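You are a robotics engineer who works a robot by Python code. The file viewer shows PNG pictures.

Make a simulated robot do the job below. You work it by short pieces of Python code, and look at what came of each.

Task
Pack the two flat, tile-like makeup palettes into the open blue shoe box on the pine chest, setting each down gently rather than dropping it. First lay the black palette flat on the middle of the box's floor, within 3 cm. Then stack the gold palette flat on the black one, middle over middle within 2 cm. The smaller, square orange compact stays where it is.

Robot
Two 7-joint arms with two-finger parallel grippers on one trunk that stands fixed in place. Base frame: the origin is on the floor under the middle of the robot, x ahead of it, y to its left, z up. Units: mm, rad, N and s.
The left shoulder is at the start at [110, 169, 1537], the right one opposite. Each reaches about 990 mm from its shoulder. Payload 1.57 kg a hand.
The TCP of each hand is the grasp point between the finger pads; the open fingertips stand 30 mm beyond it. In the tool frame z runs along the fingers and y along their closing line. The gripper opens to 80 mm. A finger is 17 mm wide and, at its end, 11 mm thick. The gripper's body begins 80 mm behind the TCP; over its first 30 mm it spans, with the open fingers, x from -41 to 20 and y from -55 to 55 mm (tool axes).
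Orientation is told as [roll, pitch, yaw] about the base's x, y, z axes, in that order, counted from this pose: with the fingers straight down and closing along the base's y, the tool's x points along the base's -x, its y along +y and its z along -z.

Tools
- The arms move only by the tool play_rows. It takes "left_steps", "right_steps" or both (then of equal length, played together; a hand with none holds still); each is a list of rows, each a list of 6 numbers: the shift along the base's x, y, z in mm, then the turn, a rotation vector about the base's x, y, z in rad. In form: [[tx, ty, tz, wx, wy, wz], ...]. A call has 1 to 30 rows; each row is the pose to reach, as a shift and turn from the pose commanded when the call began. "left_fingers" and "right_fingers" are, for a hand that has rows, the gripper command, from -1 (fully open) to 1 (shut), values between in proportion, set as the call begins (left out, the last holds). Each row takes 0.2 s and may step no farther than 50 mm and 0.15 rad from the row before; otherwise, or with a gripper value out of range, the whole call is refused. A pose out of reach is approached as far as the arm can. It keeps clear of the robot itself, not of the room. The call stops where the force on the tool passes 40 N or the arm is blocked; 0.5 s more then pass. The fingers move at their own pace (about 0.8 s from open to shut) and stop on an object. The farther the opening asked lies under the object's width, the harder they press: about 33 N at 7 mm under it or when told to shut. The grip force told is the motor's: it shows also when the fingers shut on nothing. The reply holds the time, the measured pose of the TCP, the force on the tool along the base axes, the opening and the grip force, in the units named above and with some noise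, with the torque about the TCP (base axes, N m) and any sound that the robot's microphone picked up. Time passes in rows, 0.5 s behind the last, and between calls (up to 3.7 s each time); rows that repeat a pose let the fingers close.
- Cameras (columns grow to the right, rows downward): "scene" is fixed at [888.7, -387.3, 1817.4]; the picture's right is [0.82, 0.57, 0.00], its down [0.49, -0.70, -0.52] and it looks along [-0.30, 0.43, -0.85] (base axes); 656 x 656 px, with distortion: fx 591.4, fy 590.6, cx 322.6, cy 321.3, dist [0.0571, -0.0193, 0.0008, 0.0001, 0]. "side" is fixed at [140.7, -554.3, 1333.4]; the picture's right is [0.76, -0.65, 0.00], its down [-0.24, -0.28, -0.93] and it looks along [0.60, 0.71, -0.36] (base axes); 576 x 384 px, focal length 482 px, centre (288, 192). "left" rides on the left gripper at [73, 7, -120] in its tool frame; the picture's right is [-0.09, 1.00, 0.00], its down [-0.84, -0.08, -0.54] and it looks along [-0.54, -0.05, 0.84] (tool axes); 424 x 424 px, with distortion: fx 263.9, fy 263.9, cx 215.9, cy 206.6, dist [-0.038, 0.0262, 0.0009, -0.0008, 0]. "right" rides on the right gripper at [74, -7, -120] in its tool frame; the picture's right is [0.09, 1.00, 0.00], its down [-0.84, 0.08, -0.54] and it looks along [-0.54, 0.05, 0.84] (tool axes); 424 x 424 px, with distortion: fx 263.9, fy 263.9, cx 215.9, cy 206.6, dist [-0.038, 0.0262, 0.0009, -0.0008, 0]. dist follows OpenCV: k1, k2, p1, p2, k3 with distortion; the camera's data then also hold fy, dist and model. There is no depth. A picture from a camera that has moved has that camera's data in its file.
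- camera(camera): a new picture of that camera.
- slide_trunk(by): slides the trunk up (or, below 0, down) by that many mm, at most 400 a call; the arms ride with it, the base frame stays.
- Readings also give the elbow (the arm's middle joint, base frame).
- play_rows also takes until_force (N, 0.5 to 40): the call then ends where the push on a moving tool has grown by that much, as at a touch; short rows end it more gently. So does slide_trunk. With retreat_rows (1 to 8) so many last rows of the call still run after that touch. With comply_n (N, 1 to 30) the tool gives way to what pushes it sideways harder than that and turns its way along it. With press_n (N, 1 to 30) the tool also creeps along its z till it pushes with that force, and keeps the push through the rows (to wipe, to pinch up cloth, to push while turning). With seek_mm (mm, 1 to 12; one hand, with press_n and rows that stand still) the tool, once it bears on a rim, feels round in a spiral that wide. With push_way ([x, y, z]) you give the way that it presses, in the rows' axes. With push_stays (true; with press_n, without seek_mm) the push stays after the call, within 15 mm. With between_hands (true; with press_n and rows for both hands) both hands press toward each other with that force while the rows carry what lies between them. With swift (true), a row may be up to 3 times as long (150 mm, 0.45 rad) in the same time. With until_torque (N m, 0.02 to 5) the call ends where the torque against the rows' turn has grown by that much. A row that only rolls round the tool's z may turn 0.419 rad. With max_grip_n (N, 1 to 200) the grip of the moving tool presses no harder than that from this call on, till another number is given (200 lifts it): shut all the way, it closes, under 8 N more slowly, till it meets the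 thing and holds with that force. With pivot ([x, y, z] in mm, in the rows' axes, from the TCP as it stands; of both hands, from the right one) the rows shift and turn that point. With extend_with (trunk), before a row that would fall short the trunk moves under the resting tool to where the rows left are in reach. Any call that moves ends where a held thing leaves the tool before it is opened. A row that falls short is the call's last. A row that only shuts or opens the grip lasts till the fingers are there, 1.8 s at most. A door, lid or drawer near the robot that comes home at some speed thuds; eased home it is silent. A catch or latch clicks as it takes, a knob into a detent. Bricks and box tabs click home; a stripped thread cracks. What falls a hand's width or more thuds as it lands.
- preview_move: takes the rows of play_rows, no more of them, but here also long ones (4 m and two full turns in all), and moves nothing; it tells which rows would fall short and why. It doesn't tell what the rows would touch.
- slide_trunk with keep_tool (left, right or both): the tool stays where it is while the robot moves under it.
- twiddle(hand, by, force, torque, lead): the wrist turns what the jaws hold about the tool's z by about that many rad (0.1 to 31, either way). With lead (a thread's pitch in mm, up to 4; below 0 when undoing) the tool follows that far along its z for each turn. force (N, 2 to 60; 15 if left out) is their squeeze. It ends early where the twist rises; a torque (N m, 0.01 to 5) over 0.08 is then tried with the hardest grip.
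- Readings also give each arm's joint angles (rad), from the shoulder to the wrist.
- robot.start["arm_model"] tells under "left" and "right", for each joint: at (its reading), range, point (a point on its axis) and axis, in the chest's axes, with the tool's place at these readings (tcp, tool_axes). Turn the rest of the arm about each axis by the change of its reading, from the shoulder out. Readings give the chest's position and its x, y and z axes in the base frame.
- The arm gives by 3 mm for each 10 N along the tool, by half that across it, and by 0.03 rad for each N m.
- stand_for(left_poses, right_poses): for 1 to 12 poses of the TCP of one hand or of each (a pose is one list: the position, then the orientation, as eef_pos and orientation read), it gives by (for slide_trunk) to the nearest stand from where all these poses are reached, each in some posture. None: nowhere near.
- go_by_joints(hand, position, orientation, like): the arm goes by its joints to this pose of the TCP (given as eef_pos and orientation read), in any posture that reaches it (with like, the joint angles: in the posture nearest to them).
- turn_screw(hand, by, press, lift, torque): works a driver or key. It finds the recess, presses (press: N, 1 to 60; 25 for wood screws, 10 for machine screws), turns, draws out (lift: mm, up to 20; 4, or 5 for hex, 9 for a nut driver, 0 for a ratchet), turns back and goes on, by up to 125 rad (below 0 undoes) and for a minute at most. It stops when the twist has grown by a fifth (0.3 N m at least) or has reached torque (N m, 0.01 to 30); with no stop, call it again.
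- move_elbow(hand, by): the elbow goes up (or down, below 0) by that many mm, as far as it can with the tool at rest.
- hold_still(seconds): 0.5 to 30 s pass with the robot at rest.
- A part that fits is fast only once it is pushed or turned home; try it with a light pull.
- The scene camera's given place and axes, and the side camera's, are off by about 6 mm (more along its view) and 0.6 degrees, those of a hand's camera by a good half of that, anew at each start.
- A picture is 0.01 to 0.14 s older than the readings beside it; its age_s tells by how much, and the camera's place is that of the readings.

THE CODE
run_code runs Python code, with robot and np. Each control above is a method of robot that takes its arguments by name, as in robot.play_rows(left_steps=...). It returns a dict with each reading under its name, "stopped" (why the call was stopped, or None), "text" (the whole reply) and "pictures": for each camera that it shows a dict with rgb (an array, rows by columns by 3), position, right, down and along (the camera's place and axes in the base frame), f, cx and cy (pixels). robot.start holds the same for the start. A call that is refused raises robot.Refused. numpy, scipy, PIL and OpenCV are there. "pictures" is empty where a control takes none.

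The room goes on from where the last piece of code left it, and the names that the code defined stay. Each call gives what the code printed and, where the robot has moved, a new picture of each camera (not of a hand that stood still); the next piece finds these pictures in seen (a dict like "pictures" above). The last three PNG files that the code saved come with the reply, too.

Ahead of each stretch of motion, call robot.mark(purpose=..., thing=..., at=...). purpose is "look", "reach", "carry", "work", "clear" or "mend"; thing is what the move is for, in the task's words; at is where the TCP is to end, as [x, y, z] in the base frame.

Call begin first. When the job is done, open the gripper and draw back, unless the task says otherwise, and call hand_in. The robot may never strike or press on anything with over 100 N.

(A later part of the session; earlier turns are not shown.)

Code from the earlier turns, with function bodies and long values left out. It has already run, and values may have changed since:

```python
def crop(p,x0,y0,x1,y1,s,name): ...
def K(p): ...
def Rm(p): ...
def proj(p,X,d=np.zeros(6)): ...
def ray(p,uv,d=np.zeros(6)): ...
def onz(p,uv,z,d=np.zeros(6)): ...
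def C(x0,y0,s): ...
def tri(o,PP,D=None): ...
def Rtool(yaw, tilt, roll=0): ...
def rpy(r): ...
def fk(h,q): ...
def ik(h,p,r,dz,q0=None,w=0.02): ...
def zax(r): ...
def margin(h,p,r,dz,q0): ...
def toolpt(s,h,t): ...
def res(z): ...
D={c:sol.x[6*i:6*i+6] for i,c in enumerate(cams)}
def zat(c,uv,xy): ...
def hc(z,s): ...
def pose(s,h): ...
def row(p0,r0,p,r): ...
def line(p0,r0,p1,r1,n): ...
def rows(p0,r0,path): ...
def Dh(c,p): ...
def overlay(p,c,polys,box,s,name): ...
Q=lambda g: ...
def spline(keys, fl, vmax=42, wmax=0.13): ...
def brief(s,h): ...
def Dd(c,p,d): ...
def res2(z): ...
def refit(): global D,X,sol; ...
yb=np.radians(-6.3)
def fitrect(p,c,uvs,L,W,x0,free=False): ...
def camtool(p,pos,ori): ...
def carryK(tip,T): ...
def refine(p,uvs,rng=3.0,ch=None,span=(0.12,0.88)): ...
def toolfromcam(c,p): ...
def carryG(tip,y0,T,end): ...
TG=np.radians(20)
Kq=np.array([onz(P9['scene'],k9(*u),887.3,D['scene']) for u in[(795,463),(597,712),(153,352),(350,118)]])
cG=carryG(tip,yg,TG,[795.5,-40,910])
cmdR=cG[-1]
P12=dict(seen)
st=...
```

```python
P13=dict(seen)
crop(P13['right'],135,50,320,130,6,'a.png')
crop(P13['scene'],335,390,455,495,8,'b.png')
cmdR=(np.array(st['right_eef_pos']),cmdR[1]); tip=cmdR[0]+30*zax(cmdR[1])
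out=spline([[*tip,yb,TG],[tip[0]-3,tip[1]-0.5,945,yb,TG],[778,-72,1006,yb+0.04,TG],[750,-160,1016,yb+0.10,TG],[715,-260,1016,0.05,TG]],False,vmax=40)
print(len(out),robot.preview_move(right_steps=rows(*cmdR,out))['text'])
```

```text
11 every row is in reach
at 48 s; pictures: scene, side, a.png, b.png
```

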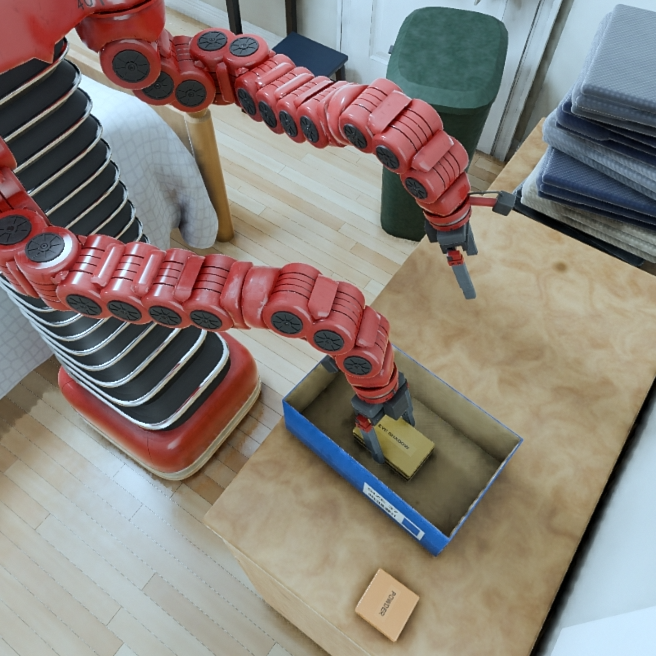

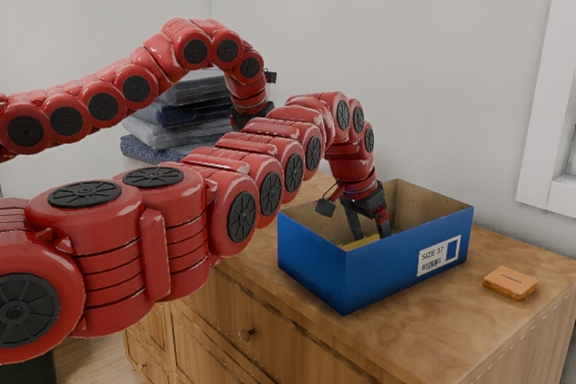

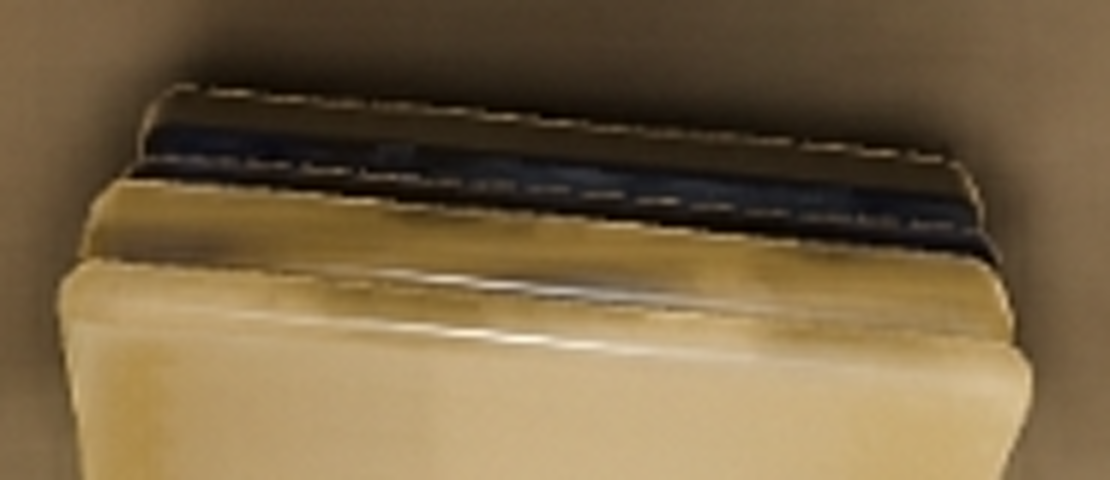

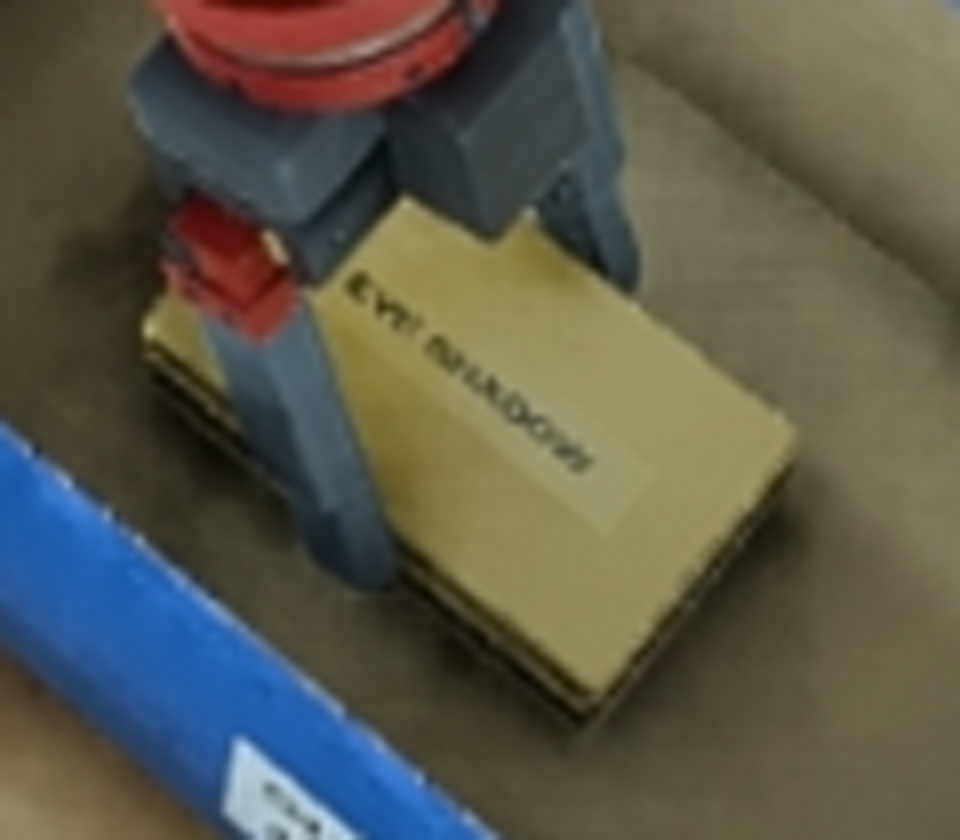

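```python
robot.mark(purpose='clear',thing='gold palette',at=out[-1][0].tolist())
st=robot.play_rows(right_steps=[[0,0,0,0,0,0]],right_fingers=-1); brief(st,'right')
assert st['right_width']>77
st=robot.play_rows(right_steps=rows(*cmdR,out)); brief(st,'right')
PF=robot.camera(camera='scene')['pictures']
overlay(PF['scene'],'scene',[Kq+[0,0,16]],(335,390,455,495),8,'a.png')
overlay(PF['scene'],'scene',[Q('B'),Q('O')],(270,305,540,650),3,'b.png')
uvF=refine(PF['scene'],proj(PF['scene'],Kq+[0,0,16],D['scene']),rng=2.5,ch=lambda im:-im[...,0])
print(np.mean([onz(PF['scene'],u,903.3,D['scene']) for u in uvF],0),Kq.mean(0),np.mean(Q('B'),0))
```

```text
None 48.6 {'right_eef_pos': [783.6, -39.9, 922.2], 'right_orientation': [0.002, -0.349, -0.112], 'right_ft_force': [-0.3, 0.1, 0.1], 'right_mean force': [0.04, 0.27, 0.54], 'right_torque': [-0.04, 0.02, 0.01], 'right_width': 80.1, 'right_grip_force': 0.1, 'right_joint angles': [0.188, 0.527, -0.291, 0.038, -0.162, -0.475, 0.504], 'right_elbow': [512.5, -101.3, 1171.4], "right joints allow a turn about the tool's z of": [2.793, -3.491]} [4.2, -0.7, 1229.8] []
None 51.3 {'right_eef_pos': [704.4, -260.2, 1044.6], 'right_orientation': [0.0, -0.349, 0.049], 'right_ft_force': [-0.1, -0.7, -0.3], 'right_torque': [-0.03, 0.02, 0.01], 'right_width': 80.1, 'right_grip_force': 0.0, 'right_joint angles': [1.105, 0.522, -0.625, 0.18, -0.04, -0.646, 0.075], 'right_elbow': [439.6, -286.3, 1204.9], "right joints allow a turn about the tool's z of": [2.967, -2.967]} [4.6, -0.7, 1222.1] []
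[792.406 -40.122 903.3  ] [793.239 -38.871 887.3  ] [793.848 -39.324 982.503]
at 51 s; pictures: scene, right, side, a.png, b.png
```

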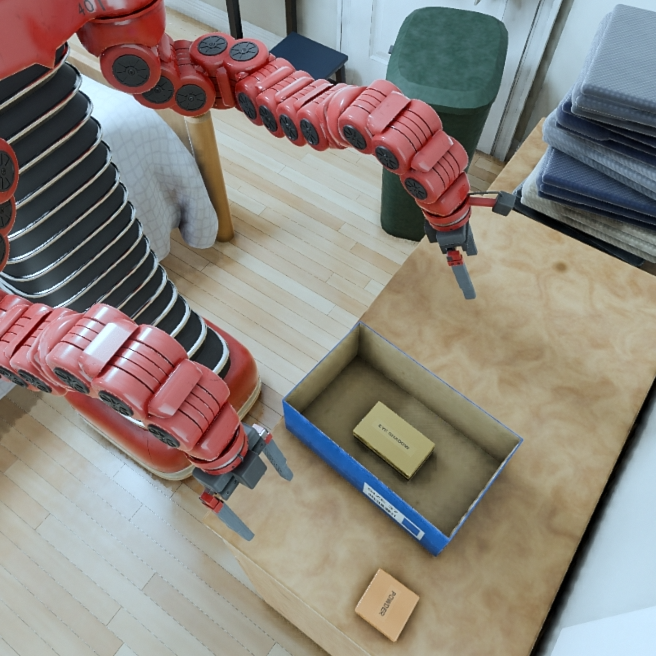

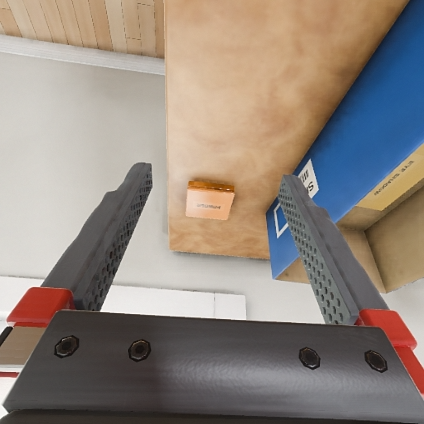

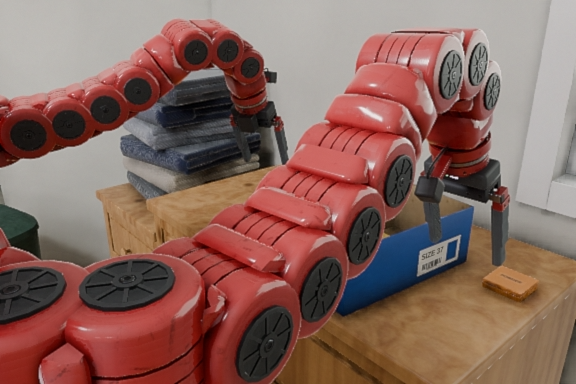

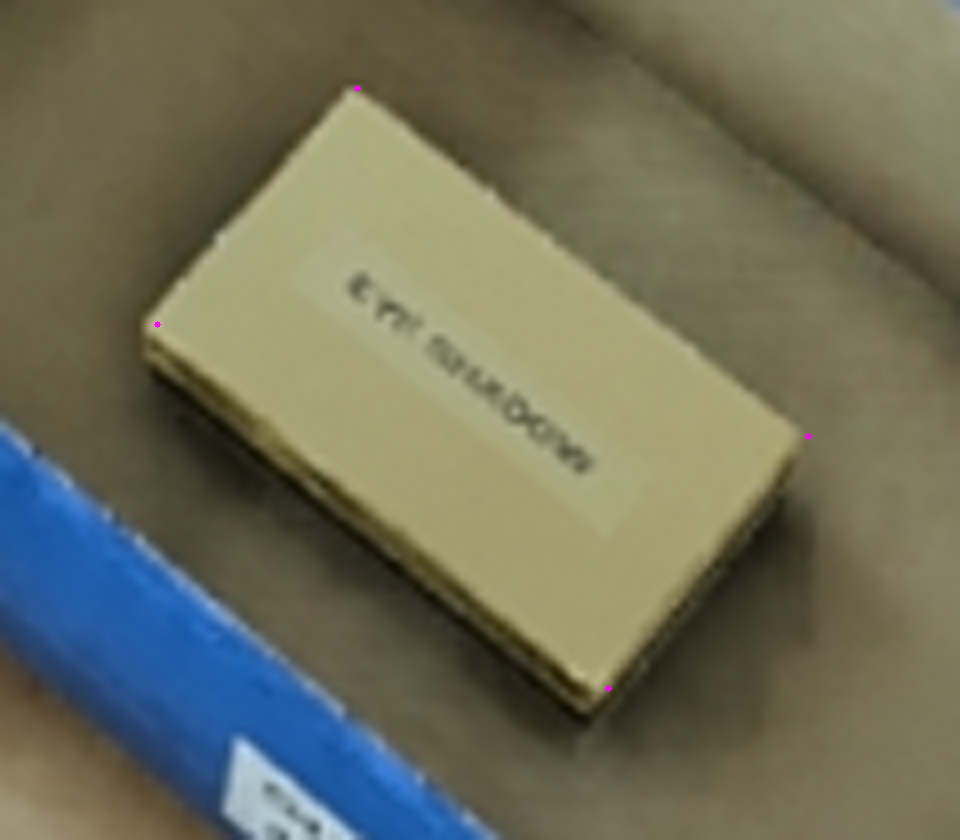

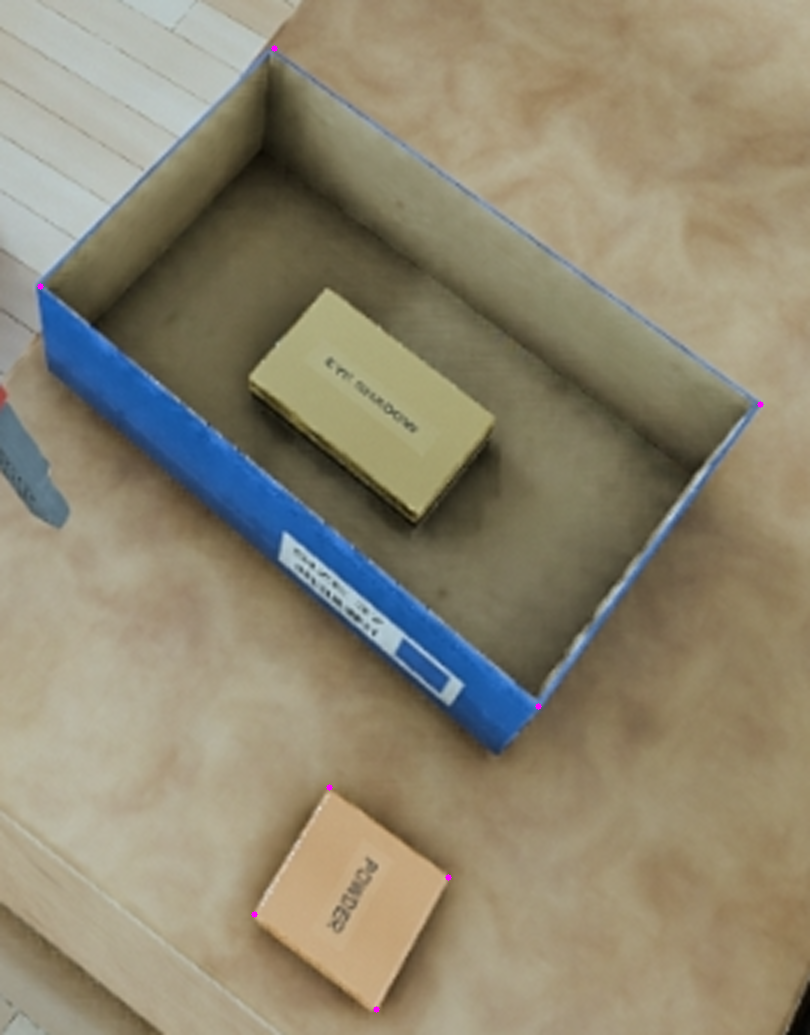

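Request:
hand_in()

```text
Handed in.
```

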